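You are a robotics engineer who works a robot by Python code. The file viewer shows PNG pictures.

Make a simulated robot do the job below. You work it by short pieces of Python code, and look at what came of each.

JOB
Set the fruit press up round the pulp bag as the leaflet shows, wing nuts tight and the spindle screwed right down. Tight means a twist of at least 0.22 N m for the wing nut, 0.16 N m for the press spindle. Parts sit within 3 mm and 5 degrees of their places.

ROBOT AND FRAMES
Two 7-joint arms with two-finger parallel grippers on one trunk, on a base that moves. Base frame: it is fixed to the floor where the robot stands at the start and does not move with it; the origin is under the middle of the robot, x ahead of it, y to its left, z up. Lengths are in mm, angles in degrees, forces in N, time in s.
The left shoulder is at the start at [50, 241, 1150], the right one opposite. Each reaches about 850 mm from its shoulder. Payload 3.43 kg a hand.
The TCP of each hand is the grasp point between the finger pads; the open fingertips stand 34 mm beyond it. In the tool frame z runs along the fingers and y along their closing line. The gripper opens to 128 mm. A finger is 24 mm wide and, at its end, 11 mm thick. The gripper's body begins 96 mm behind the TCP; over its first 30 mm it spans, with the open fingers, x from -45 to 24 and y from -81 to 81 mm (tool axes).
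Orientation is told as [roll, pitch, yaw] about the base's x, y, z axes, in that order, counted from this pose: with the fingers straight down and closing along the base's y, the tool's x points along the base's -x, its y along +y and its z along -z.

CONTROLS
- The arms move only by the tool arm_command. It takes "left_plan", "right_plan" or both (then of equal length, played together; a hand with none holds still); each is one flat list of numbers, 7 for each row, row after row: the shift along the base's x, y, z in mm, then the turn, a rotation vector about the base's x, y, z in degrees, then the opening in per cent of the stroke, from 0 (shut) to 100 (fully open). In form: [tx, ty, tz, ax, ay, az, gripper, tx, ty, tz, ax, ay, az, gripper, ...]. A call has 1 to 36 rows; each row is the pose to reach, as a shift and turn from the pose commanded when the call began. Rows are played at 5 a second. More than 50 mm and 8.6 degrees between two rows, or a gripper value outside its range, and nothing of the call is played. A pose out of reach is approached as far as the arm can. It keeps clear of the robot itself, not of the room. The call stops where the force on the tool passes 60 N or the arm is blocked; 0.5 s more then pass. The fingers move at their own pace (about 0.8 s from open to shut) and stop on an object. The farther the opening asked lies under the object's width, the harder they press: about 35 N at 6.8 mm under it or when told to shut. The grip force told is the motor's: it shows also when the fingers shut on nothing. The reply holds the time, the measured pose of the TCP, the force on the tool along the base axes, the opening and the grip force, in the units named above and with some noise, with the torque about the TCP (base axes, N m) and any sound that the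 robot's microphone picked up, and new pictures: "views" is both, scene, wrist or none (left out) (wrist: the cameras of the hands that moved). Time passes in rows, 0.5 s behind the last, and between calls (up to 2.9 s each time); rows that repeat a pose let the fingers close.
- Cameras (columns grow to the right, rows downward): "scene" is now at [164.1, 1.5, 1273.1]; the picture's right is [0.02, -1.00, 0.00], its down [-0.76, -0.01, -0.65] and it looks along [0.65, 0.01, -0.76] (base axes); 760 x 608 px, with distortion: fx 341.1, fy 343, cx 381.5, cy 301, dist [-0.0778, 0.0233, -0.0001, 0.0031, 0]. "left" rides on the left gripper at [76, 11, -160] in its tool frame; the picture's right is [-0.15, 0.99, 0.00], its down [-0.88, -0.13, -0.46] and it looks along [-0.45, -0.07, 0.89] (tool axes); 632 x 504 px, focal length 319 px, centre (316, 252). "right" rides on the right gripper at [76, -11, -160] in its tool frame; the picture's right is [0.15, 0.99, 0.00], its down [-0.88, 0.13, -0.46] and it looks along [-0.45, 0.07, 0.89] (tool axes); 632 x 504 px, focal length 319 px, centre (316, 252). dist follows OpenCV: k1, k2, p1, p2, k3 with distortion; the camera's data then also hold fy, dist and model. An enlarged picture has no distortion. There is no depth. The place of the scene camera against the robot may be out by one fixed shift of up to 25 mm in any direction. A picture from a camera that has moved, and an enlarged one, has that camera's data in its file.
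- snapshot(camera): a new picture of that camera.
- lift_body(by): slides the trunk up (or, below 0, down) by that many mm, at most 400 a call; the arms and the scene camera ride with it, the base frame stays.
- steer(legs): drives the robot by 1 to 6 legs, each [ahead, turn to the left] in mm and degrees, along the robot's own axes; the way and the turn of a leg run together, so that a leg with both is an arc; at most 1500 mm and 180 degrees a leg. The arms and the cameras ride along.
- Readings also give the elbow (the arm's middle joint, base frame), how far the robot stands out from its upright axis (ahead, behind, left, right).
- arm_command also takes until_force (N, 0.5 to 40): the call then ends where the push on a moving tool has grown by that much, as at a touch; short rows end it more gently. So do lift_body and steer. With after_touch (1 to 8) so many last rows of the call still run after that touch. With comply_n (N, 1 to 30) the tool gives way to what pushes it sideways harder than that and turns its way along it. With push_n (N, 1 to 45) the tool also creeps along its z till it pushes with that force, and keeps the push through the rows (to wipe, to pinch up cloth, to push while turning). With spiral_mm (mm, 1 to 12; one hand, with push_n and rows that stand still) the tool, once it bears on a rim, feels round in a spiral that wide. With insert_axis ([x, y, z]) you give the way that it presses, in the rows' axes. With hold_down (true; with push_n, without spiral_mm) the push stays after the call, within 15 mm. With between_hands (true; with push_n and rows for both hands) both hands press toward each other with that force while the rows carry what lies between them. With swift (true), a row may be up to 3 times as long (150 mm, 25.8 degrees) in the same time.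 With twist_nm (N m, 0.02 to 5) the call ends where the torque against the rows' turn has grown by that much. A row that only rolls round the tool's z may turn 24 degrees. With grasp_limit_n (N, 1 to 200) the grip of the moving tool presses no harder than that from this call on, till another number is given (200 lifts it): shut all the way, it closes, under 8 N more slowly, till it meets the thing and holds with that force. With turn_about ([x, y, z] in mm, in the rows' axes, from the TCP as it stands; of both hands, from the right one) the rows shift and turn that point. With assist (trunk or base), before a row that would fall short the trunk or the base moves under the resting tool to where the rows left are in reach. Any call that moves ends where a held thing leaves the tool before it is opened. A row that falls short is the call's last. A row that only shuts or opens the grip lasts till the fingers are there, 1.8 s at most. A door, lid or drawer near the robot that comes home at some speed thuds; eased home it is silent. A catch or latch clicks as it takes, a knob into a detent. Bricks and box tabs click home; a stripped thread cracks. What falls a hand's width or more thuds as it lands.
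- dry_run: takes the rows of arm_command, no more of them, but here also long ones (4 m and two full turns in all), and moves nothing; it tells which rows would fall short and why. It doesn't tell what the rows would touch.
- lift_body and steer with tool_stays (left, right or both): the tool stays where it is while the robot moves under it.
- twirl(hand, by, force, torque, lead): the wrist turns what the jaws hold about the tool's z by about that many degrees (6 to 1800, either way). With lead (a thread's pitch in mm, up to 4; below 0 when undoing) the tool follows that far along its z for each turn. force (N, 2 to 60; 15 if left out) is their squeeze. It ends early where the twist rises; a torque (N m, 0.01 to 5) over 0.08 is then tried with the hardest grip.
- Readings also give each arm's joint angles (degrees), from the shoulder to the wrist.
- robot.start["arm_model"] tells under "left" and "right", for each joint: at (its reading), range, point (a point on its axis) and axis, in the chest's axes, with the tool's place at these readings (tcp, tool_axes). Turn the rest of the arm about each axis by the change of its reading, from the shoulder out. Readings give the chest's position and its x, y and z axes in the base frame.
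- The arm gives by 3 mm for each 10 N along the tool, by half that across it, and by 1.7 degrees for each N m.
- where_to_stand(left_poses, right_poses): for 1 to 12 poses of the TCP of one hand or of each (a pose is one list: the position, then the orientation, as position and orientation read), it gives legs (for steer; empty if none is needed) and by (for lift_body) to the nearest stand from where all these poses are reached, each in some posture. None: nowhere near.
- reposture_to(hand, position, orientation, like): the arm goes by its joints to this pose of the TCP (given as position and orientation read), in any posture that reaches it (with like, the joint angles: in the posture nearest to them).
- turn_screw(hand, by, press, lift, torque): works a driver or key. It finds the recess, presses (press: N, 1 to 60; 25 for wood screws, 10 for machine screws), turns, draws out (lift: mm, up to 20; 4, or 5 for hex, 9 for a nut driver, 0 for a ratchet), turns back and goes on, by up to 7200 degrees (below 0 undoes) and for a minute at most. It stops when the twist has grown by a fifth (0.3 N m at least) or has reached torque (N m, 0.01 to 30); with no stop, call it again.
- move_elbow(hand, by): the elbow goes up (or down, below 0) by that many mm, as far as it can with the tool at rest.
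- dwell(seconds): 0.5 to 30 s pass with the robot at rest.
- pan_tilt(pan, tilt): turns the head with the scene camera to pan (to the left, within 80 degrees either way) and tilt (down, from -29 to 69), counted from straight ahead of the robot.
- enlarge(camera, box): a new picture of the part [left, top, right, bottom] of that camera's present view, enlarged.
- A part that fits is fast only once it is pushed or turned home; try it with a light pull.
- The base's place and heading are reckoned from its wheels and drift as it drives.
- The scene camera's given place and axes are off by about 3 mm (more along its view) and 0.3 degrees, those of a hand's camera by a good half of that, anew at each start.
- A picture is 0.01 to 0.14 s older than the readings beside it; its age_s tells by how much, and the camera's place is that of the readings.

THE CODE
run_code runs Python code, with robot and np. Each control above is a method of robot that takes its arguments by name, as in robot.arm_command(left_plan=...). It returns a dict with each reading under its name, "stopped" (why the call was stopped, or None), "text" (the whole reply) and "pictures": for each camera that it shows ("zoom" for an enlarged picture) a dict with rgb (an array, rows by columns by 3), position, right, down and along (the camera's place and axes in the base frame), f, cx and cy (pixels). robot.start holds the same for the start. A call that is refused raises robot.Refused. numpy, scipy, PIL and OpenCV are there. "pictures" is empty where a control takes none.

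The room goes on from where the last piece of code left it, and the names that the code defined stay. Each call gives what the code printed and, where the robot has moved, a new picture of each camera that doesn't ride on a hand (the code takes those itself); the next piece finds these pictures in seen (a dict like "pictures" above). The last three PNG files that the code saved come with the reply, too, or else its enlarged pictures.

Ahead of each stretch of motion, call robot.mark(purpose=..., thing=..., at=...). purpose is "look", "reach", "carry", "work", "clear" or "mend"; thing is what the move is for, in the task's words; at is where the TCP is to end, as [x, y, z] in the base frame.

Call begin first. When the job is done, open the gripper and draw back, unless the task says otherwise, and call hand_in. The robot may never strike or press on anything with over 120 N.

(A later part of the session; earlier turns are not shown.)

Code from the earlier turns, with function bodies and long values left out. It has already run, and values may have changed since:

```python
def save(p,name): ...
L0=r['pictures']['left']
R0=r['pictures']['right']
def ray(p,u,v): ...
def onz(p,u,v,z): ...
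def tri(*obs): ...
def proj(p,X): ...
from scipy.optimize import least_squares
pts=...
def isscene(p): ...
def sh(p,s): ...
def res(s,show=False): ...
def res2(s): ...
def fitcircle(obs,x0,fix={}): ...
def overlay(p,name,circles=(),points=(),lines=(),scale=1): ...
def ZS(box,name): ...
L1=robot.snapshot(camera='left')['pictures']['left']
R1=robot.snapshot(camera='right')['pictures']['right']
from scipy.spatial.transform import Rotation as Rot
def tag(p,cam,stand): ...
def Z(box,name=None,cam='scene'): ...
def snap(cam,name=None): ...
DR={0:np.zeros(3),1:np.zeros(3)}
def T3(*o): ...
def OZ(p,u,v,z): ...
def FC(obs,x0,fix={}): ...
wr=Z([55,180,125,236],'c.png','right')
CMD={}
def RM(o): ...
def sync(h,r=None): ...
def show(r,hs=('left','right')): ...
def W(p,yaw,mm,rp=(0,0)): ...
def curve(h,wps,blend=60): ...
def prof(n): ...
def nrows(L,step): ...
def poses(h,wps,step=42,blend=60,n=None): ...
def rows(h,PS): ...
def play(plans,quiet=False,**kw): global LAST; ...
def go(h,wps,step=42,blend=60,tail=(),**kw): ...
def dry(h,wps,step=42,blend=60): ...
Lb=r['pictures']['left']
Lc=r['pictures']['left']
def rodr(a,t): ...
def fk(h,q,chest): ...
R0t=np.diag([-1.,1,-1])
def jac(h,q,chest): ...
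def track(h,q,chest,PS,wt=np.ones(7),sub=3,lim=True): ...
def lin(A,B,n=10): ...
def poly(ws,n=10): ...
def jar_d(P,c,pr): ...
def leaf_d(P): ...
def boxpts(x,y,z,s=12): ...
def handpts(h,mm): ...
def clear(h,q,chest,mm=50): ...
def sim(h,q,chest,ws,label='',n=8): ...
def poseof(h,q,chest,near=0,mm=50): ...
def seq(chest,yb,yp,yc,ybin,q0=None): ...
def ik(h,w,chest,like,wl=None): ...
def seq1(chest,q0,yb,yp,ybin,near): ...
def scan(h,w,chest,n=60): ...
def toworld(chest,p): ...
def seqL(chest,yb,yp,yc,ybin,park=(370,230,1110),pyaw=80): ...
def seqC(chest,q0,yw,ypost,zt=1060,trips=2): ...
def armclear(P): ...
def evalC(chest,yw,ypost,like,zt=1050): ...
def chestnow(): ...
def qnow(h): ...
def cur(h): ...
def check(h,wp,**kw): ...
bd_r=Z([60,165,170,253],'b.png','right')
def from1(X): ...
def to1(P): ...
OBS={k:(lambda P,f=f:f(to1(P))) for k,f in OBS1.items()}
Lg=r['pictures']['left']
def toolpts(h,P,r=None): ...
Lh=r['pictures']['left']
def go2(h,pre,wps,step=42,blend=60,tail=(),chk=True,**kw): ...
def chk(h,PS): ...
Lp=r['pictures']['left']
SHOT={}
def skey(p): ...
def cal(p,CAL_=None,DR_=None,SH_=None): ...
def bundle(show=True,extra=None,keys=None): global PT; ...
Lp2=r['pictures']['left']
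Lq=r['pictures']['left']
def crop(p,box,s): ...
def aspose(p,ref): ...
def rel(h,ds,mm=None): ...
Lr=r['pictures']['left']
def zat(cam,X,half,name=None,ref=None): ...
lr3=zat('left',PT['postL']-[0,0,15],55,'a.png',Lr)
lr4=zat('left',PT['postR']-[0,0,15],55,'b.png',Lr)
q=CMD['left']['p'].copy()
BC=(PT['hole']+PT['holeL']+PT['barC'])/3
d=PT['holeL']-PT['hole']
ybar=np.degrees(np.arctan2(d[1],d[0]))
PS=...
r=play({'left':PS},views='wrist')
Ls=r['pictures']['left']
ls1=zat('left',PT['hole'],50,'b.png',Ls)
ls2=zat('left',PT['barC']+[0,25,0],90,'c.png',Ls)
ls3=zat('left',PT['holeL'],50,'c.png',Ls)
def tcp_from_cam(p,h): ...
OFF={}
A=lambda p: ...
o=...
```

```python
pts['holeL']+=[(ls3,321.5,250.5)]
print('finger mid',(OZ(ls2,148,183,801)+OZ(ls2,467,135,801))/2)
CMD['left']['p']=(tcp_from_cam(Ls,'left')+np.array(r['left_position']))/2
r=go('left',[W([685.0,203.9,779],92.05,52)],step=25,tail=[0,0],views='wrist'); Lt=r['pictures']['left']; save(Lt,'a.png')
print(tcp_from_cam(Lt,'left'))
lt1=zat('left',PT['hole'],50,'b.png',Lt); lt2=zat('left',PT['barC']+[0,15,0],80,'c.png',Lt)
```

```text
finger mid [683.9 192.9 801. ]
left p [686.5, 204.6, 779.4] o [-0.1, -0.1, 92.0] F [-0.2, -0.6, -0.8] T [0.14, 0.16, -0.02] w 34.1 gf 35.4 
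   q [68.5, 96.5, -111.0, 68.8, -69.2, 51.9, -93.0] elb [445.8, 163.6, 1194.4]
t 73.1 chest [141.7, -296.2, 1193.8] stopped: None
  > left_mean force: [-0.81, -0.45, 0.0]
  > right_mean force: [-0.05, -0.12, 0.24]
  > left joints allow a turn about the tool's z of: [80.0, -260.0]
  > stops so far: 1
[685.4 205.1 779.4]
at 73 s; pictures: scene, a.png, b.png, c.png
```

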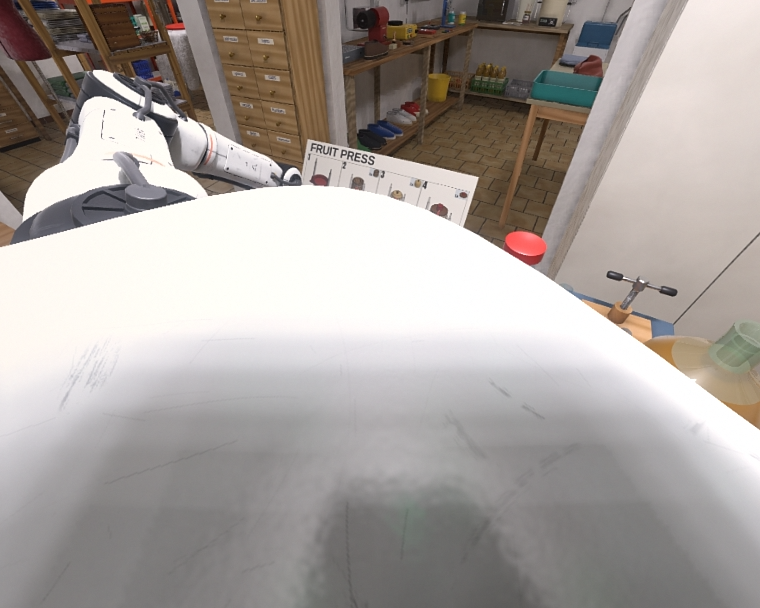

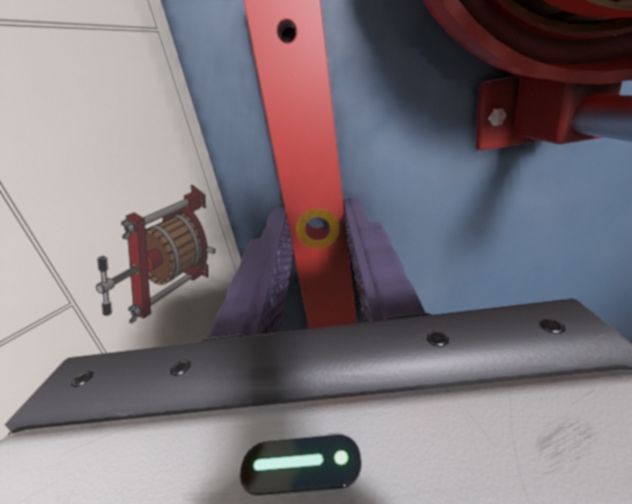

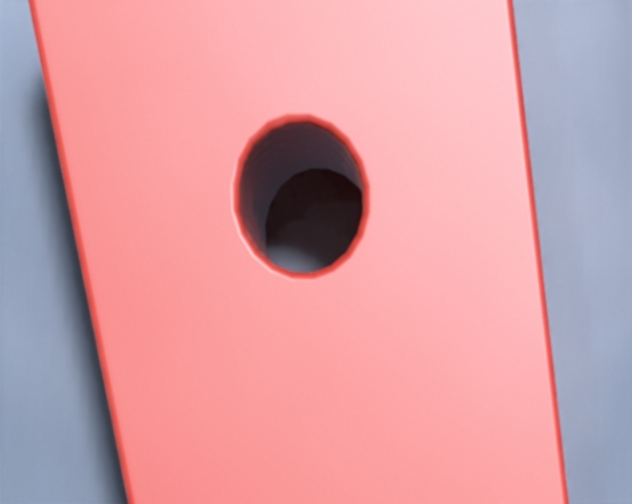

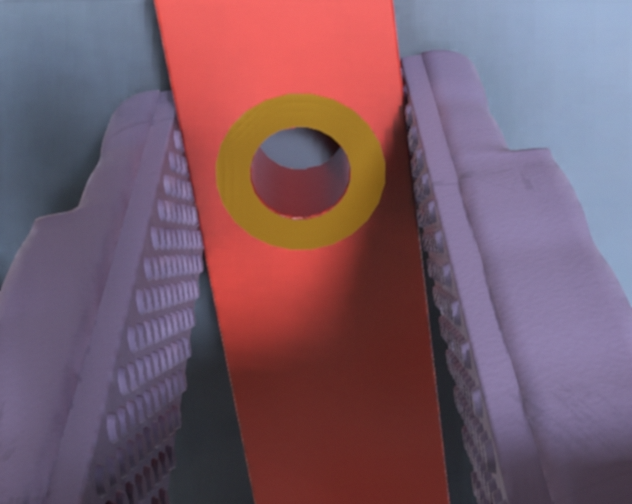

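```python
h1=OZ(lt1,301.5,196,760); h0=OZ(lt2,300.5,172.5,760.2); print(h1,h0,np.degrees(np.arctan2(*(h0-h1)[[1,0]])),np.linalg.norm(h0-h1))
PC=(PT['postL']+PT['postR']+PT['shL']+PT['shR'])/4; d=PT['postL']+PT['shL']-PT['postR']-PT['shR']; ypost=np.degrees(np.arctan2(d[1],d[0])); print(PC,ypost)
yb_=np.degrees(np.arctan2(*(h0-h1)[[1,0]])); yaw=CMD['left']['o'][2]+ypost-yb_
tg=CMD['left']['p']+PC-h0; print(tg,yaw)
wp=[W([684,200,900],92.05,0),W([650,120,1038],yaw,0),W([tg[0],tg[1],1038],yaw,0),W([tg[0],tg[1],1011],yaw,0)]
check('left',wp,blend=[50,45,13],step=36)
robot.mark(purpose='carry',thing='crossbar',at=[tg[0],tg[1],967])
r=go('left',wp,blend=[50,45,13],step=36,tail=[0],views='wrist'); Lu=r['pictures']['left']; save(Lu,'a.png')
print(tcp_from_cam(Lu,'left'))
lu1=zat('left',PT['hole'],50,'b.png',Lt); lu2=zat('left',PT['barC']+[0,15,0],80,'c.png',Lt)
```

```text
[689.7 105.2 760. ] [685.9 205.  760.2] 92.18211162862478 99.89858342616262
[564.5  52.3 945.7] 93.31126411885367
[563.6  51.2 964.5] 93.1791524902289
sim q [ 78. 126. -73. 127. -80.  92. -54.] elb [ 300.  195. 1234.] err 0.1 margin [92. 21. 38. 17. 80. 18. 80.] [(('hand', 'postL'), 39), (('hand', 'leaf'), 52), (('wr', 'postL'), 81)]
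15 rows: every row is in reach
left p [566.0, 53.3, 1011.0] o [-0.1, -0.2, 93.3] F [0.1, 0.4, -10.1] T [0.05, -0.01, -0.03] w 34.1 gf 34.7 
   q [82.5, 124.5, -74.9, 126.1, -81.4, 94.7, -54.1] elb [301.9, 194.4, 1220.3]
t 76.6 chest [141.6, -295.7, 1194.1] stopped: None
  > left joints allow a turn about the tool's z of: [110.0, -230.0]
  > stops so far: 1
[ 566.2   52.9 1011.1]
at 77 s; pictures: scene, a.png, b.png, c.png
```

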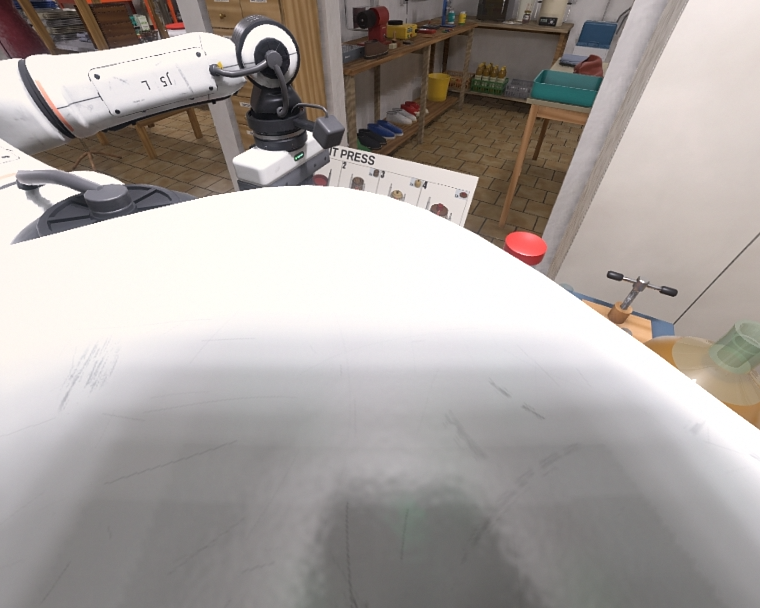

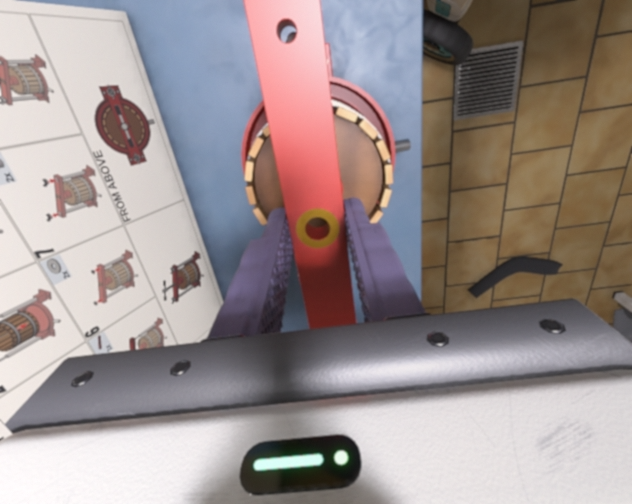

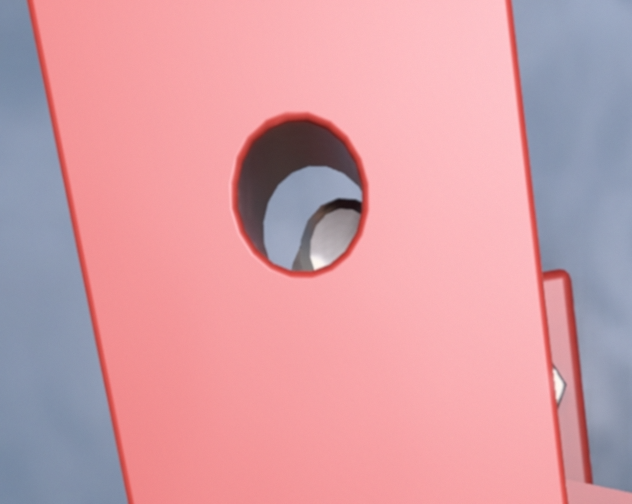

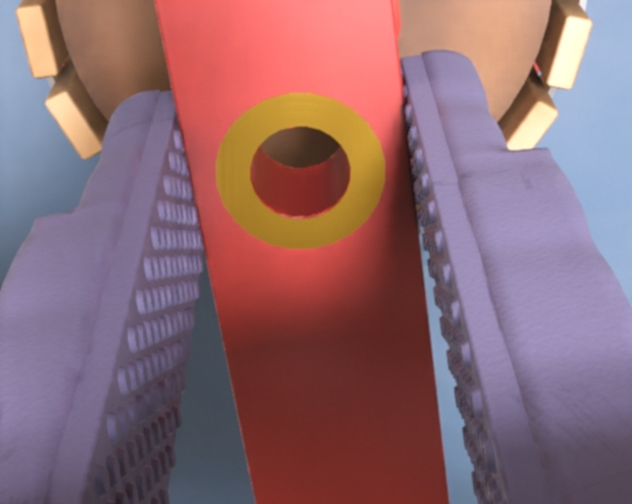

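```python
zt=760+1011.1-779.4
h1=OZ(lu1,300.5,194.5,zt); h0=OZ(lu2,300.5,171.5,zt+0.2); hb=OZ(lu1,322,237,zt-20); sR=OZ(lu1,347,252,963.7)
print(h1,hb,h0,2*h0-h1,np.degrees(np.arctan2(*(h0-h1)[[1,0]])),sR,PT['postR'],PT['postL'])
overlay(cal(lu1),'a.png',circles=[[*sR,3],[sR[0],sR[1],962.7,4],[h1[0],h1[1],zt-20,4.6]],points=[PT['boltR'],PT['postR']])
```

```text
[572.6 -47.  991.7] [572.5 -46.7 971.7] [566.6  52.7 991.9] [560.6 152.4 992.1] 93.4374868244203 [571.  -46.4 963.7] [570.2 -47.2 963.8] [558.6 152.  963.5]
at 77 s; pictures: a.png
```

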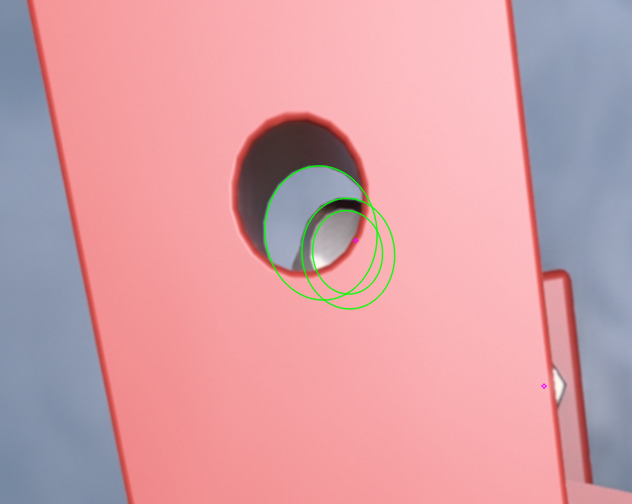

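```python
r=play({'left':rel('left',[(-1.4,0.5,-z,-0.13) for z in (2,4.5,6.5,8.5,10.5,14,19,24,29,34,38,41,43,45,46.5,48,49.5,51)])},until_force=10,views='wrist')
Lv=r['pictures']['left']; save(Lv,'a.png'); print(tcp_from_cam(Lv,'left'))
lv1=zat('left',PT['hole'],50,'b.png',Lt)
```

```text
left p [564.1, 52.0, 967.0] o [-0.1, -0.2, 93.2] F [-0.2, -0.6, -8.3] T [0.05, 0.02, -0.01] w 34.1 gf 34.5 
   q [80.4, 125.3, -83.1, 127.4, -86.4, 85.9, -54.2] elb [298.2, 196.2, 1222.9]
t 80.5 chest [141.4, -295.9, 1194.0] stopped: stopped in row 17 (left hand): the force on the tool changed by as much as was asked; the commanded pose now lies on the row's line, as far along as the tool got
  > left joints allow a turn about the tool's z of: [110.0, -220.0]
  > stops so far: 1
  > stopped in row 17 (left hand): the force on the tool changed by as much as was asked; the commanded pose now lies on the row's line, as far along as the tool got
[564.7  53.1 966.8]
at 81 s; pictures: scene, a.png, b.png
```

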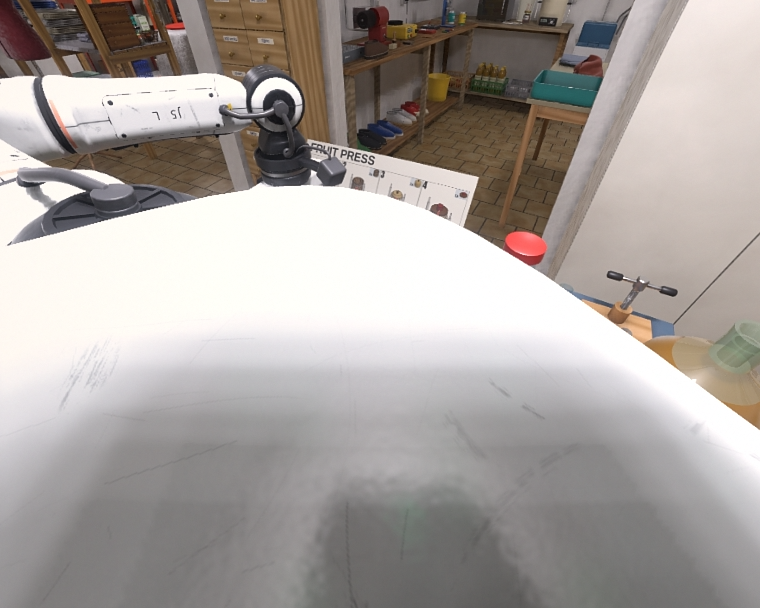

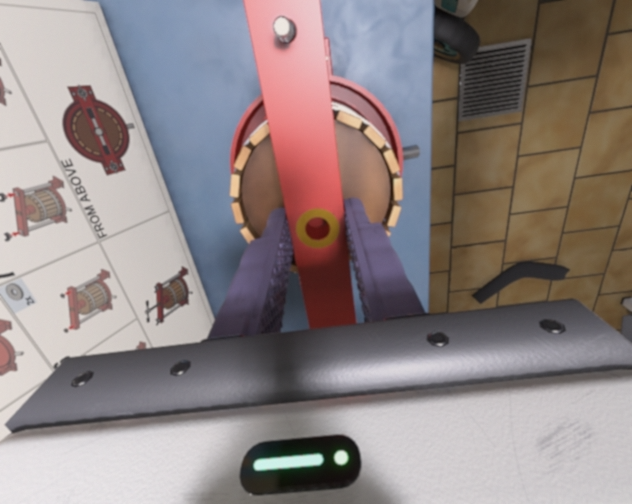

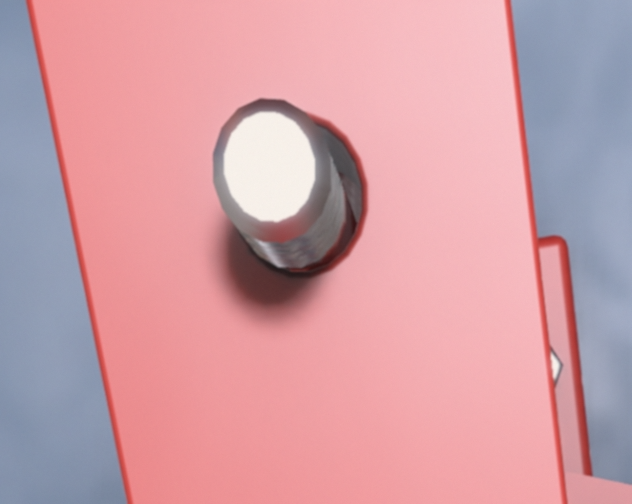

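```python
CMD['left']['o']=np.array([0,0,93.1]); CMD['left']['p']=tcp_from_cam(Lv,'left'); q=CMD['left']['p'].copy()
PS=go2('left',[W(q+[0,0,-2],93.1,52)]*2,[W([q[0],q[1],1035],93.1,52),W([505,70,1045],93.1,52)],blend=30)
chk('left',PS)
robot.mark(purpose='clear',thing='crossbar',at=[505,70,1045])
r=play({'left':PS},views='wrist'); Lw=r['pictures']['left']; save(Lw,'a.png')
JOBS=[([890,-516,783],[558.6,152,995]),([926,-494,780],[570,-47,995]),([854,-471,785],[558.6,152,985]),([919,-421,785],[570,-47,985]),([957,-468,875],[564,52,1080])]
def vias(A,zt=1040): return [W([735,-100,zt],15,40),W([860,-300,1000],15,40),W([A[0],A[1],max(A[2]+60,940)],15,40)]
def evalC(chest,like=[100,40,-95,90,-80,100,-80]):
    cur_=W([800,-380,1100],15,50)
    q,e=ik('right',cur_,chest,like)
    lo=ap=1e9; err=e; q2=0; q3=0
    for i,(A,B) in enumerate(JOBS):
        via=vias(A)
        ws=([cur_,W([cur_[0],cur_[1],1040],15,40)]+via if i else [cur_,via[-1]])+[W(A,15,40)]+via[::-1]+[W([B[0],B[1],max(1040,B[2])],15,40),W(B,15,40)]
        o=track('right',q,chest,poly(ws,4)); q=o[-1][0]; cur_=ws[-1]
        for k in o:
            a,b=armclear(k[1]); lo=min(lo,a); ap=min(ap,b); err=max(err,k[2]); q2=max(q2,k[0][1]); q3=min(q3,k[0][2])
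    return round(lo),round(ap),round(float(err),1),round(q2),round(q3)
for hd in (38,43,48):
    for sy in (-365,-385,-405):
        off=rodr([0,0,1],np.radians(hd))@[50,-241,0]
        ch_=[170,sy-off[1],1194,hd]; print(hd,sy,'S.x',round(170+off[0]),'by',round(ch_[1]),evalC(ch_))
```

```text
sim q [ 85. 137. -69. 132. -75. 101. -59.] elb [ 236.  189. 1220.] err 0.1 margin [ 85.  10.  63.  12.  77.  14. 113.] [(('hand', 'postL'), 83), (('hand', 'postR'), 83), (('wr', 'postL'), 148)]
8 every row is in reach
left p [503.2, 68.7, 1044.7] o [-0.1, -0.1, 93.0] F [-0.2, 0.5, -0.6] T [0.0, 0.02, 0.0] w 51.8 gf 0.1 
   q [84.5, 137.6, -68.4, 132.8, -74.9, 100.1, -59.6] elb [233.8, 187.7, 1221.7]
t 82.6 chest [141.2, -297.0, 1196.2] stopped: None
  > left joints allow a turn about the tool's z of: [110.0, -240.0]
  > stops so far: 1
38 -365 S.x 358 by -206 (43, 16, 5.5, 87, -103)
38 -385 S.x 358 by -226 (48, 14, 3.3, 85, -103)
38 -405 S.x 358 by -246 (50, 13, 1.7, 84, -102)
43 -365 S.x 371 by -223 (47, 26, 2.9, 94, -116)
43 -385 S.x 371 by -243 (49, 26, 1.3, 93, -111)
43 -405 S.x 371 by -263 (55, 27, 0.5, 91, -109)
48 -365 S.x 383 by -241 (9, 29, 1.2, 102, -93)
48 -385 S.x 383 by -261 (-1, 20, 1.0, 101, -82)
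48 -405 S.x 383 by -281 (63, 36, 0.3, 98, -133)
at 83 s; pictures: scene, a.png
```

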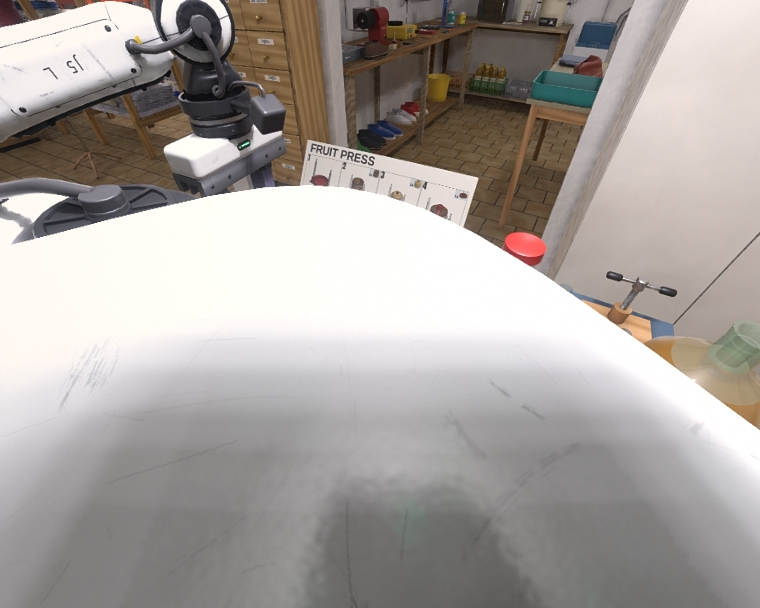

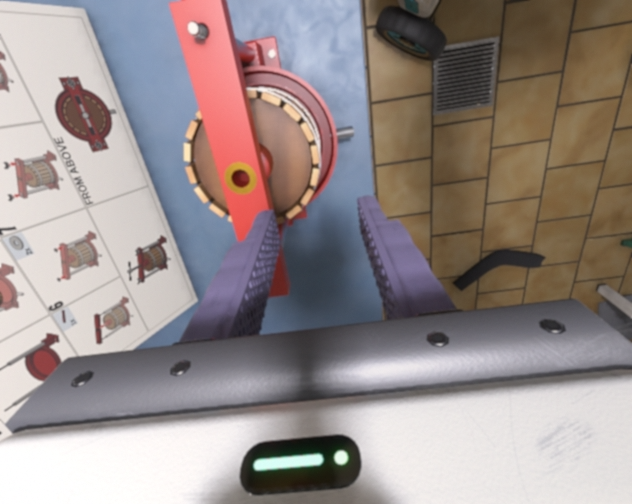

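```python
chC=[174,-268,1195,43]
qC,e=ik('right',W([750,-400,1130],-165,40),chC,[105,60,-95,90,-80,100,0]); print(np.round(qC),e,fk('right',qC,chC)[2][3])
q=qC; cur_=W([750,-400,1130],-165,40)
for i,((A_,B_),yw,yp) in enumerate(zip(JOBS,(-165,-165,-170,-170,-90),(-100,-100,60,60,60))):
    y0=cur_[5]
    vi=[W([735,-100,1040],(y0+yw)/2,40),W([860,-300,1000],yw,40),W([A_[0],A_[1],940],yw,40)]
    ws=([cur_,W([cur_[0],cur_[1],1040],y0,40)]+vi if i else [cur_,vi[-1]])+[W(A_,yw,40)]
    q=sim('right',q,chC,ws,'pick',n=5)
    ws=[W(A_,yw,40),W([A_[0],A_[1],960],yw,40),W([860,-300,1010],yw+(yp-yw)/3,40),W([735,-100,1050],yw+(yp-yw)*2/3,40),W([B_[0],B_[1],max(1040,B_[2])],yp,40),W(B_,yp,40)]
    q=sim('right',q,chC,ws,'put ',n=5); cur_=ws[-1]
    if i>=2: q[6]+=200; cur_=W(B_,yp-200,40)
chB=chestnow(); x,R,P,_=fk('right',qC,chB); print(x,Rot.from_matrix(R@R0t).as_euler('xyz',degrees=True))
for t in np.linspace(0,1,6):
    xx,R,P,_=fk('right',qnow('right')*(1-t)+qC*t,chB); print(xx,P[3],R[:,2])
```

```text
[ 170.   84. -143.  102.  -78.  115.   45.] 6.05861353689052 [ 601.6 -619.  1235.2]
pick q [  98.   74. -146.   57.  -57.   53.   -1.] elb [ 648. -559. 1192.] err 3.1 margin [  0.  51.   0.  44.  67.   0. 134.] [(('fore', 'apple'), 55), (('hand', 'apple'), 80), (('hand', 'tube'), 85)]
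put  q [ 103.  -13. -116.   36.  -59.   84.    8.] elb [ 529. -146. 1252.] err 0.2 margin [ 34.   9.   0.  30.  76.  26. 151.] [(('hand', 'postL'), 16), (('fore', 'apple'), 70), (('hand', 'apple'), 81)]
pick q [  85.   64. -138.   41.  -47.   57.   -8.] elb [ 667. -512. 1168.] err 0.2 margin [ 41.   9.   4.  30.  89.  26. 137.] [(('hand', 'postL'), 19), (('fore', 'apple'), 52), (('hand', 'tube'), 71)]
put  q [ 121.   24. -123.  102.  -64.   68.   27.] elb [ 637. -321. 1336.] err 0.1 margin [ 39.  47.   3.  42.  89.  33. 145.] [(('hand', 'postR'), 15), (('fore', 'apple'), 74), (('hand', 'tube'), 92)]
pick q [ 106.   78. -147.   73.  -72.   52.   21.] elb [ 637. -577. 1200.] err 0.2 margin [ 26.  48.   0.  42.  73.  27. 133.] [(('hand', 'postR'), 18), (('fore', 'apple'), 43), (('hand', 'tube'), 53)]
put  q [  99.  -12. -107.   36.  -70.   86. -151.] elb [ 536. -148. 1235.] err 0.2 margin [36. 10.  1. 30. 73. 23. 19.] [(('hand', 'postL'), 16), (('fore', 'apple'), 55), (('hand', 'apple'), 59)]
pick q [  83.   64. -121.   49.  -66.   60.   13.] elb [ 669. -506. 1165.] err 0.2 margin [ 55.  10.  25.  30.  83.  23. 112.] [(('hand', 'postL'), 15), (('hand', 'tube'), 34), (('fore', 'apple'), 54)]
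put  q [ 104.   30. -102.  102.  -79.   82. -127.] elb [ 668. -329. 1257.] err 0.2 margin [55. 53. 25. 42. 83. 25. 44.] [(('hand', 'postR'), 15), (('hand', 'tube'), 34), (('fore', 'apple'), 71)]
pick q [  85.   66. -105.   37.  -76.   76.  -77.] elb [ 667. -514. 1176.] err 0.2 margin [61. 53. 42. 35. 78. 22. 95.] [(('hand', 'postR'), 15), (('fore', 'apple'), 82), (('up', 'apple'), 83)]
put  q [ 106.   12.  -91.   73.  -76.   96. -135.] elb [ 622. -241. 1278.] err 0.2 margin [64. 35. 42. 37. 78. 19. 37.] [(('up', 'lock'), 85), (('fore', 'apple'), 90), (('up', 'apple'), 90)]
[ 187.3 -888.2 1130.2] [  0.1  -0.2 121.8]
[ 244.7 -725.2 1226. ] [ -37.5 -769.3 1367.7] [ 0.  0. -1.]
[ 174.8 -799.9 1216.9] [-117.7 -751.8 1318. ] [ 0.1  0.  -1. ]
[ 145.2 -835.  1169. ] [-142.5 -758.1 1245.5] [ 0.2  0.1 -1. ]
[ 166.3 -846.7 1125.4] [-119.4 -782.  1198.2] [ 0.2  0.2 -1. ]
[ 195.1 -858.  1113. ] [ -83.1 -804.7 1199.6] [ 0.1  0.2 -1. ]
[ 187.3 -888.2 1130.2] [ -71.  -807.9 1236.4] [-0.  0. -1.]
at 83 s; pictures: none, as the robot has not moved
```

```python
qC,e=ik('right',W([840,-480,1100],-165,40),chC,[105,60,-95,70,-80,100,0]); print(np.round(qC),e,fk('right',qC,chC)[2][3])
q=sim('right',qC,chC,[W([840,-480,1100],-165,40),W([890,-516,940],-165,40),W([890,-516,783],-165,40)],'pick')
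x,R,P,_=fk('right',qC,chB); o_=Rot.from_matrix(R@R0t).as_euler('xyz',degrees=True); print(x,o_)
print([min(clear('right',qC,[143,-298,1195,hd])) for hd in range(-30,45,6)])
print([min(clear('left',qnow('left'),[143,-298,1195,hd])) for hd in range(-30,45,12)])
```

```text
[ 129.   88. -104.   81.  -93.  115.   20.] 0.18035370511956283 [ 604.9 -618.7 1209.9]
pick q [  89.   76. -131.   57.  -64.   56.    1.] elb [ 642. -569. 1181.] err 0.0 margin [ 42.  56.  16.  55.  71.   3. 154.] [(('fore', 'apple'), 49), (('hand', 'apple'), 80), (('hand', 'tube'), 85)]
[ 131.2 -995.9 1101.1] [ -0.    0.  121.8]
[(506, 'up', 'lock'), (488, 'up', 'lock'), (469, 'up', 'lock'), (448, 'up', 'lock'), (403, 'hand', 'apple'), (348, 'hand', 'apple'), (294, 'hand', 'apple'), (243, 'hand', 'apple'), (195, 'hand', 'apple'), (147, 'hand', 'apple'), (103, 'hand', 'apple'), (83, 'hand', 'apple'), (100, 'hand', 'apple')]
[(87, 'hand', 'postL'), (112, 'hand', 'postL'), (204, 'hand', 'postL'), (313, 'hand', 'postL'), (417, 'hand', 'postL'), (473, 'up', 'lock'), (510, 'up', 'lock')]
at 83 s; pictures: none, as the robot has not moved
```

```python
qC,e=ik('right',W([850,-490,1065],-165,40),chC,[100,75,-90,70,-85,100,10]); print(np.round(qC),e,fk('right',qC,chC)[2][3])
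print(min(min(clear('right',qC,[143,-298,1195,hd])) for hd in range(20,46,2)),min(clear('right',qC,chC)))
x,R,P,_=fk('right',qC,chB)
robot.mark(purpose='reach',thing='washer',at=[890,-516,783])
r=robot.reposture_to(hand='right',position=x.round(1).tolist(),orientation=[0,0,121.8],like=qC.round(1).tolist()); LAST=r; show(r,('right',))
```

```text
[105.  90. -85.  80. -94. 110.  17.] 0.00742637801249401 [ 600.1 -624.4 1201.7]
(90, 'hand', 'apple') (132, 'hand', 'apple')
right p [125.2, -1008.6, 1065.8] o [0.0, 0.1, 121.6] F [0.6, 0.0, -0.5] T [-0.01, -0.01, 0.01] w 128.0 gf 0.1 
   q [85.0, 89.8, -64.4, 79.6, -93.9, 110.3, 17.4] elb [-74.7, -808.9, 1197.6]
t 86.8 chest [140.7, -296.7, 1192.0] stopped: None
  > stops so far: 1
at 87 s; pictures: scene
```

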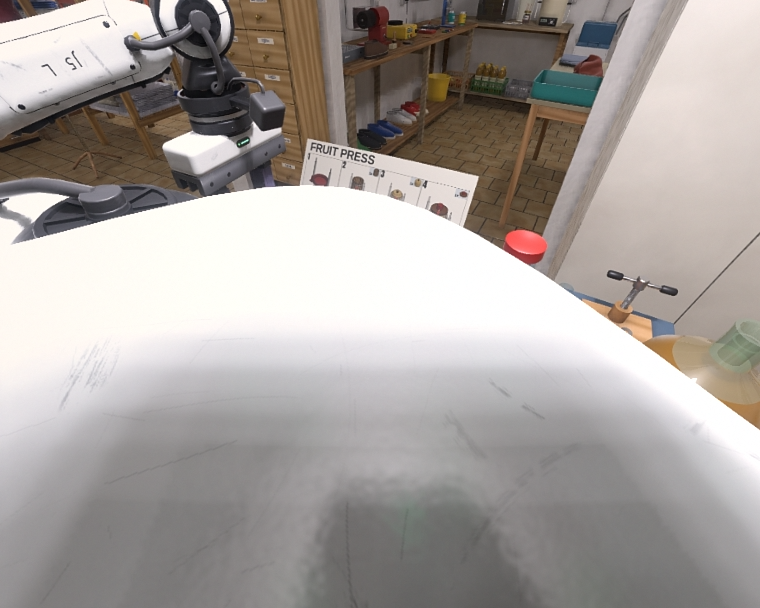

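```python
c=min(min(clear('right',qnow('right'),[143,-298,1192,hd],128)) for hd in range(14,46,2)); print(c)
assert c[0]>35
r=robot.steer(legs=[[0,73.2],[42,0]]); LAST=r; show(r); print(r['robot x, y, heading'])
STAND=3
robot.mark(purpose='look',thing='fruit press',at=r['right_position'])
r=robot.pan_tilt(pan=-5,tilt=45); LAST=r; sync('left'); sync('right')
S3=tag(r['pictures']['scene'],'scene',3)
R3=snap('right','a.png')
```

```text
(72, 'hand', 'apple')
left p [-66.1, 186.4, 1045.9] o [-0.1, -0.2, 165.3] F [0.0, 0.4, -0.1] T [0.0, 0.02, -0.02] w 51.8 gf 0.1 
   q [84.3, 137.4, -67.7, 132.5, -74.4, 100.5, -59.5] elb [-262.9, -38.2, 1219.0]
right p [846.1, -499.5, 1066.1] o [0.1, -0.2, -165.9] F [-0.3, 0.2, 0.3] T [-0.03, 0.06, -0.01] w 128.0 gf 0.1 
   q [84.9, 89.6, -64.2, 79.5, -94.0, 110.5, 17.3] elb [595.9, -629.9, 1198.8]
t 91.1 chest [173.0, -268.9, 1192.8] stopped: None
  > stops so far: 1
[170.3, -269.8, 42.4]
at 93 s; pictures: scene, a.png
```

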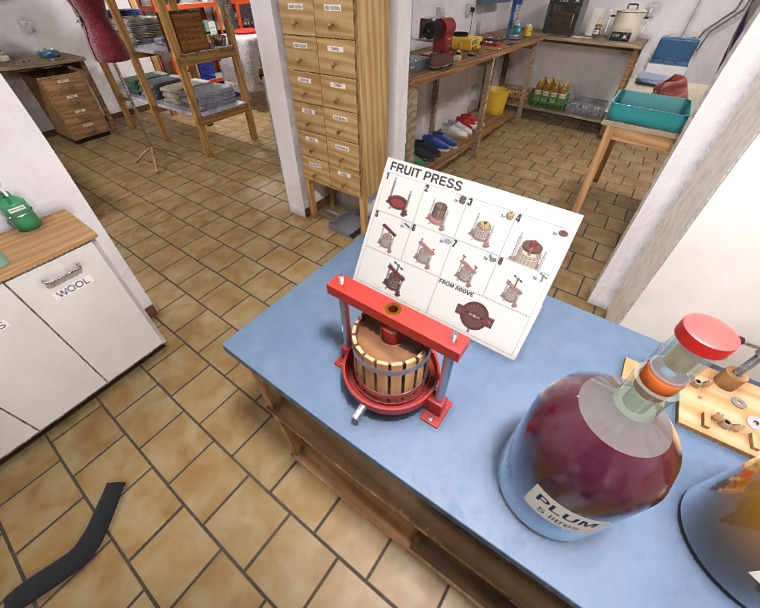

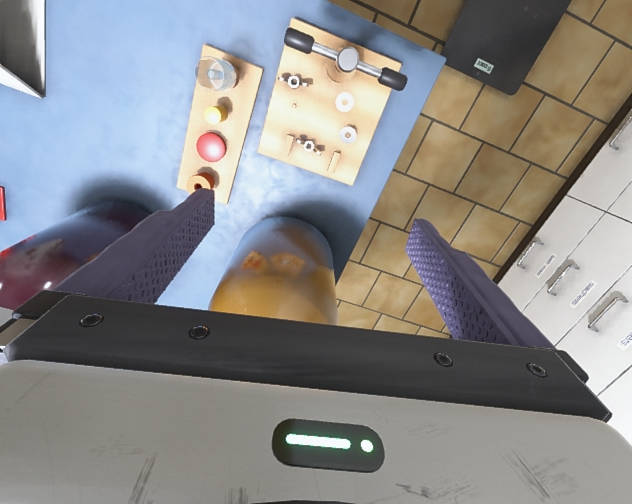

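```python
s3a=Z([315,265,485,435],'a.png'); r3a=Z([255,15,425,190],'b.png','right'); s3b=Z([670,350,760,460],'c.png')
```

```text
at 93 s; pictures: a.png, b.png, c.png
```

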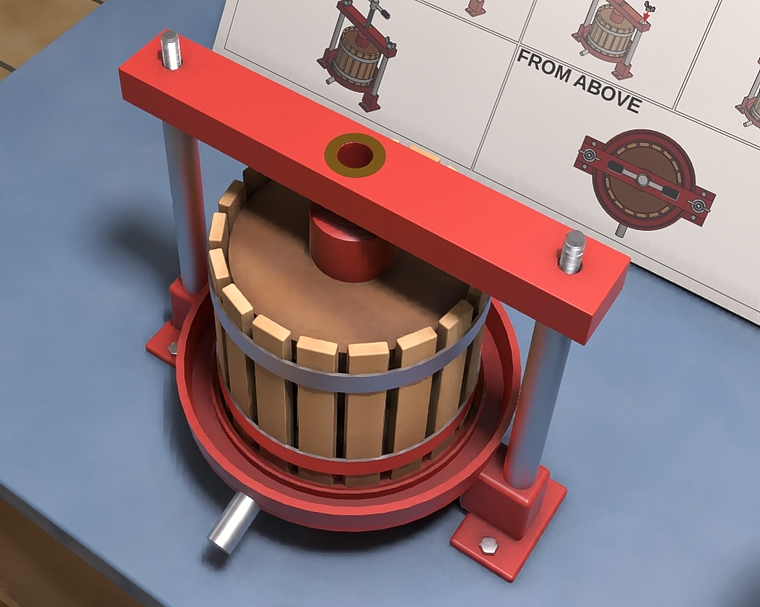

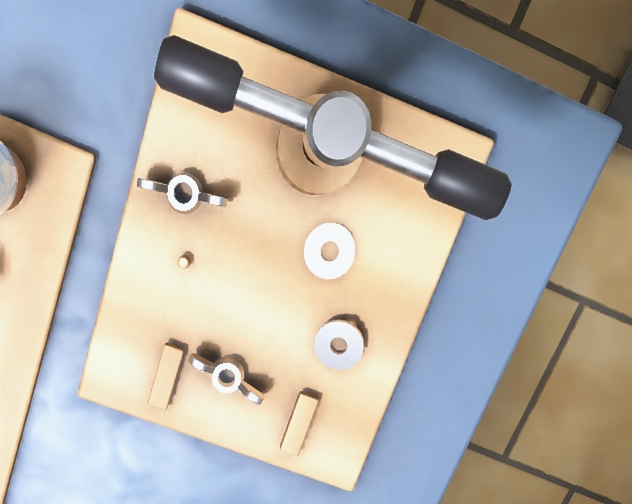

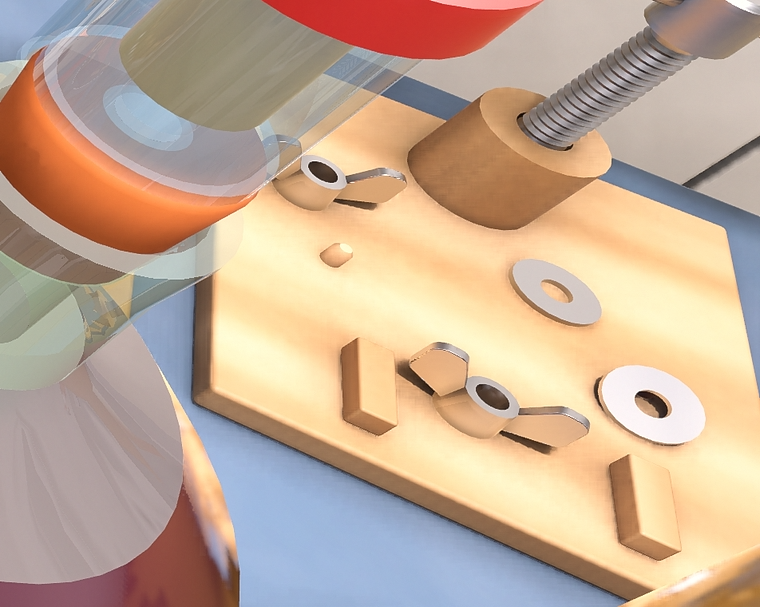

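```python
r3b=Z([318,82,378,150],'a.png','right'); s3c=Z([725,390,760,435],'b.png'); r3c=Z([270,60,345,165],'c.png','right')
pts['postL']+=[(s3a,169,35)]; pts['postR']+=[(s3a,576,236)]; pts['boltR']+=[(s3a,489,545)]
pts['peg']+=[(r3a,184,262.5),(s3b,346,249)]; pts['n2']+=[(r3a,183.5,192.5),(s3b,324,172)]; pts['n1']+=[(r3a,226.5,377.5),(s3b,493,397.5)]
pts['w2']+=[(r3a,329.5,250.5),(s3b,557,290.5)]; pts['w1']+=[(r3a,339.5,345),(s3b,654,404.5)]
pts['sp']+=[(r3a,340,124)]
pts['bc2']=[(r3a,79,396),(s3b,210,390)]; pts['bc3']=[(r3a,494,140),(s3b,724,227)]
del pts['bcor']
DR[3]=np.zeros(3)
bundle()
```

```text
cap [ 508.  -471.5  771.2] [0.3 0.1 0.3]
lab1 [ 583.9 -481.4  809.6] [0.2 0.1 0. ]
lab2 [ 584.4 -481.6  869. ] [0.1 0.  0.1]
boltL [547.2 138.3 748.3] [0.6 0.3 0.5 0.4]
boltR [553.3 -61.5 748.4] [0.3 0.  0.3 0.2 1.2 0.1 0.3 0.3]
hole [697.3  87.6 759.7] [0.  0.1 0.4 0.4 0.3 0.2 0.  0.1 0.1]
postR [575.1 -60.7 963.8] [0.  0.5 0.5 0.5 0.2 0.1 0.1 0.1 0.1 0.1]
postL [568.7 138.6 963.6] [0.4 0.5 0.2 0.1 0.2 0.1 0.1 0.4]
shL [568.9 138.5 928. ] [0.5 0.5 1.1 0.5 0.4 0.3 0.1 0.1]
cornR [ 459.  -630.6  739.7] [0.1 0.1]
shR [575.3 -60.9 927.8] [0.1 0.3 0.3 0.6 0.2 0.1 0.2 0.1 0.1]
barC [696.2 187.3 760.1] [0.6 0.3 0.2 0.1 0.3 0.2 0.1]
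boss [ 735.5 -231.6  783.8] [0.4 0.5 0.3 0.4 0.4 0.3]
peg [ 887.7 -453.3  757.1] [0.4 0.5 0.3 0.6 0.5 0.2 0.3 0.4]
leaf [ 762.4 -131.8  745.8] [0.4 0.2 0.2 0.8 0.3 1.2 0.6]
brd [ 909.7 -320.4  745.1] [0.4 0.5 0.4 0.2 0.4]
n2 [ 914.2 -443.2  762.5] [0.2 0.4 0.2 0.4 0.2 0.2]
n1 [ 848.1 -490.8  762.3] [0.3 0.2 0.2 0.3 0.2 0.3]
w2 [ 918.  -514.2  752.3] [0.  0.4 0.1 0.3 0.1 0. ]
w1 [ 882.3 -535.7  756.4] [0.1 0.2 0.1 0.3 0.1 0.2]
sp [ 953.8 -491.2  867. ] [0.1 0.6 0.3]
boltR2 [597.3 -60.2 748.3] [0.2 0.3 0.1 0.1 0.1 0.2]
holeL [695.2 287.2 759.9] [0.1 0.1 0.1 0.3 0.1]
bc2 [ 809.5 -425.6  747.7] [0.3 0.4]
bc3 [ 986.9 -563.5  749.6] [0.1 0.2]
{'scene': [-0.83, 0.1, -0.44, -0.17, 0.17, 0.25, -0.0], 'left': [-1.73, 0.17, 2.82, -0.06, 0.02, -0.06, 0.0], 'right': [1.55, 1.01, -1.15, 0.15, -0.0, -0.01, 0.0], 'w': [-17.31, 3.66, -8.18]} {0: [18.75, -3.55, -0.6], 1: [17.35, -0.88, -0.32], 2: [7.15, -13.2, -1.44], 3: [0.0, 0.0, 0.0]} 45.11203141688142 142
at 93 s; pictures: a.png, b.png, c.png
```

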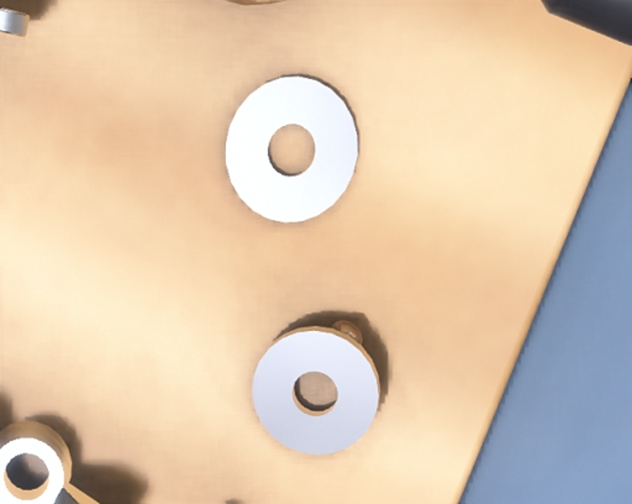

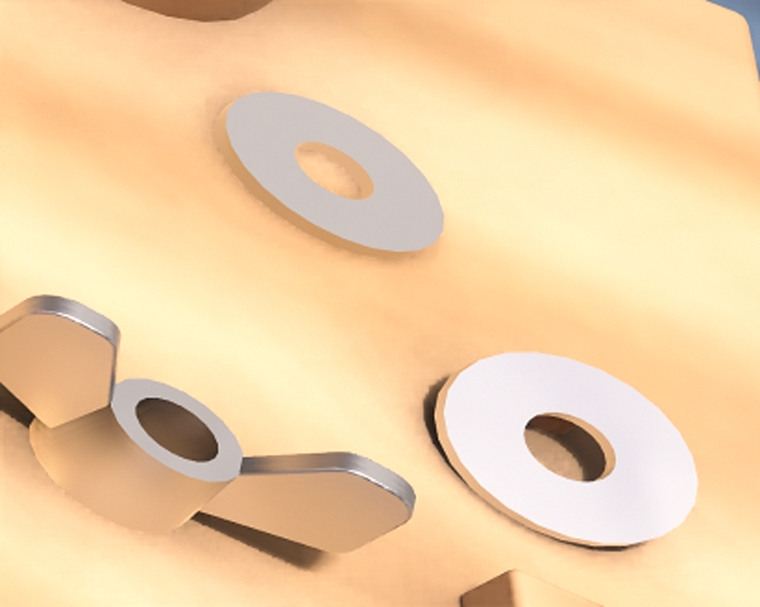

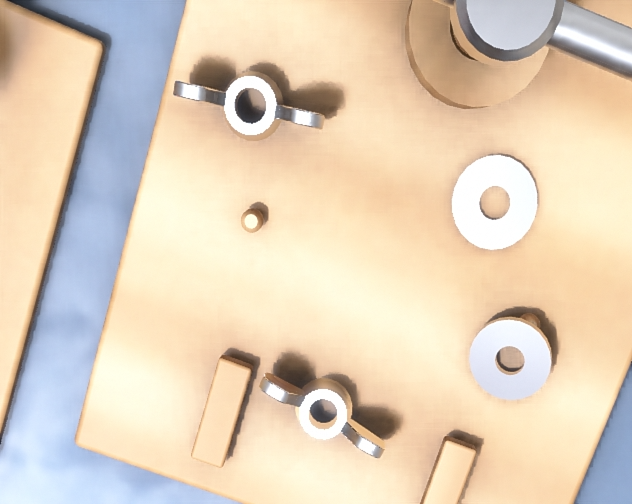

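```python
def onplane(p,u,v,c,n):
    o,d=ray(p,u,v); return o+d*((c-o)@n)/(d@n)
def fit3(obs,x0,r_fix=None,prior=None):
    obs=[(cal(p),l) for p,l in obs]
    def rs(x):
        n=np.array([x[3],x[4],1.]); n/=np.linalg.norm(n)
        out=[np.linalg.norm(onplane(p,u,v,x[:3],n)-x[:3])-x[5] for p,l in obs for u,v in l]
        if r_fix: out.append((x[5]-r_fix)*10)
        if prior: out+=list(prior(x))
        return out
    f=least_squares(rs,x0); x=f.x
    print('c',x[:3],'r %.2f tilt %.1f high side %.1f'%(x[5],np.degrees(np.arctan(np.hypot(x[3],x[4]))),np.degrees(np.arctan2(-x[4],-x[3]))),np.round(f.fun,1)); return x
w1=fit3([(r3b,[(253,392),(380,390),(316,454),(318,331),(272,349),(362,347),(361,435),(271,436)]),(s3c,[(444,410),(520,351),(697,478),(610,541),(500,503),(640,392)]),(wr,[(100,235),(155,181),(235,245),(175,295)])],[882,-535,756,-.3,0,12])
w2=fit3([(r3b,[(226,150),(358,148),(294,75),(290,222)]),(s3c,[(226,125),(268,92),(444,220),(397,252)]),(wr,[(200,398),(245,364),(314,425),(272,462)])],[918,-514,752,0,0,12])
print('hole',FC([(r3b,[(268,150),(315,150),(292,124),(291,176)])],[918,-514,752,4],{'z':w2[2]}))
print('peg2',OZ(r3b,346,333,753))
def ang(a,b): return np.degrees(np.arctan2(*(a-b)[[1,0]]))
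for n,(a,b) in dict(n2=((174,89),(322,121)),n1=((262,384),(381,454))).items():
    A_,B_=OZ(r3c,*a,768),OZ(r3c,*b,768); print(n,A_,B_,ang(A_,B_),np.linalg.norm(A_-B_))
A_,B_=OZ(r3a,158,62,856),OZ(r3a,508,196,856); print('handle',A_,B_,ang(A_,B_)); print('knob',OZ(r3a,470,154,856),OZ(r3a,462,212,856))
print('holder',FC([(r3a,[(277,150),(315,194),(290,183),(345,180)]),(s3b,[(480,110),(510,87),(611,158),(575,179)])],[953,-491,785,17]))
```

```text
c [ 881.9 -535.5  756.8] r 12.06 tilt 22.6 high side -15.0 [-0.1  0.1  0.1 -0.3 -0.6  0.4 -0.3  0.3  0.  -0.  -0.1 -0.3  0.2 -0.
  0.2 -0.2  0.4  0.2]
c [ 918.  -514.3  752.5] r 11.97 tilt 0.6 high side -149.7 [-0.   0.  -0.1  0.3  0.2 -0.2 -0.2  0.4  0.1 -0.7 -0.1  0.3]
hole (array([ 917.6, -514.3,  752.5,    4.3]), array([-0., -0.,  0.,  0.]))
peg2 [ 893.4 -536.8  753. ]
n2 [ 910.  -423.7  768. ] [ 918.  -462.4  768. ] 101.63689189676447 39.529743183111854
n1 [ 849.8 -471.4  768. ] [ 844.9 -510.2  768. ] 82.8428653682892 39.164286974760316
handle [ 947.9 -427.4  856. ] [ 958.1 -556.2  856. ] 94.55250924354795
knob [ 964.4 -537.4  856. ] [ 947.4 -543.5  856. ]
holder (array([ 952.3, -490.6,  785.4,   18. ]), array([-0.3,  0. ,  0.3, -0.9, -0.3,  0.4,  0.2,  0.7]))
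at 93 s; pictures: none, as the robot has not moved
```

```python
OBS['spindle']=lambda P:np.minimum(jar_d(P,(953,-491),[(750,18),(786,18),(787,7),(843,7),(844,13),(867,13)]),
    np.linalg.norm(P-(np.array([948,-427.4,856])+np.clip((P-[948,-427.4,856])@np.array([10,-129,0])/(10**2+129**2),0,1)[:,None]*np.array([10,-129,0])),axis=1)-9)
o=[A(p)@(np.array(x)-p['position']) for p,x in ((R0,[305.8,-317.4,1179.2]),(R1,[544.3,-176.4,1180.2]),(R3,LAST['right_position']),(bd_r,[545.9,-176.1,1224.0]))]; print(np.array(o))
OFF['right']=np.array([0,-4.7,178.3])
CMD['right']['p']=(tcp_from_cam(R3,'right')+np.array(LAST['right_position'])+[846.1,-499.5,1066.1])/3; print(CMD['right'])
wp=[W([882,-535.5,940],-195,36),W([882,-535.5,815],-195,36)]
check('right',wp)
```

```text
[[  0.8  -2.7 179.8]
 [  1.3  -5.4 178.2]
 [ -0.2  -4.3 176.1]
 [  0.1  -4.5 178.5]]
{'p': array([ 845.8, -499.7, 1065.5]), 'o': array([   0.1,   -0.1, -165.9]), 'g': 100.0}
sim q [ 62.  83. -87.  62. -81.  67.  34.] elb [ 614. -607. 1167.] err 0.2 margin [ 86.  56.  60.  60.  70.   6. 136.] [(('hand', 'spindle'), 38), (('fore', 'apple'), 51), (('hand', 'apple'), 81)]
10 rows: every row is in reach
at 93 s; pictures: scene
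```

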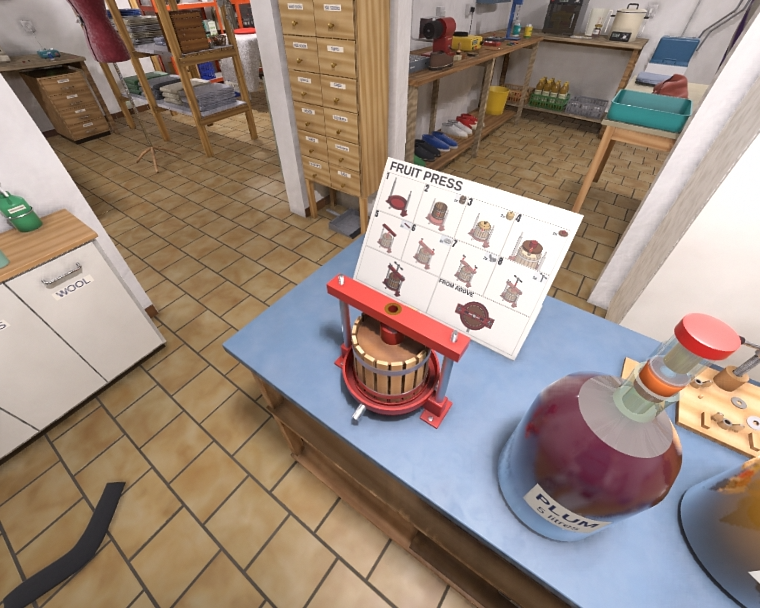

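```python
robot.mark(purpose='reach',thing='washer',at=[882,-535.5,786])
r=go('right',wp,views='wrist'); Ra=r['pictures']['right']; print(tcp_from_cam(Ra,'right'))
ra1=Z([200,90,400,250],'a.png','right'); sa1=Z([700,360,760,445],'b.png'); save(Ra,'c.png')
```

```text
right p [882.9, -535.2, 816.1] o [-0.2, -0.3, 165.2] F [0.0, -0.3, 0.2] T [0.04, 0.02, 0.02] w 35.2 gf 0.0 
   q [58.0, 83.2, -82.1, 61.6, -81.1, 67.5, 33.3] elb [612.2, -606.9, 1166.8]
t 95.1 chest [172.9, -269.1, 1192.8] stopped: None
  > right joints allow a turn about the tool's z of: [130.0, -200.0]
  > stops so far: 1
[ 881.5 -534.7  815.3]
at 95 s; pictures: scene, a.png, b.png, c.png
```

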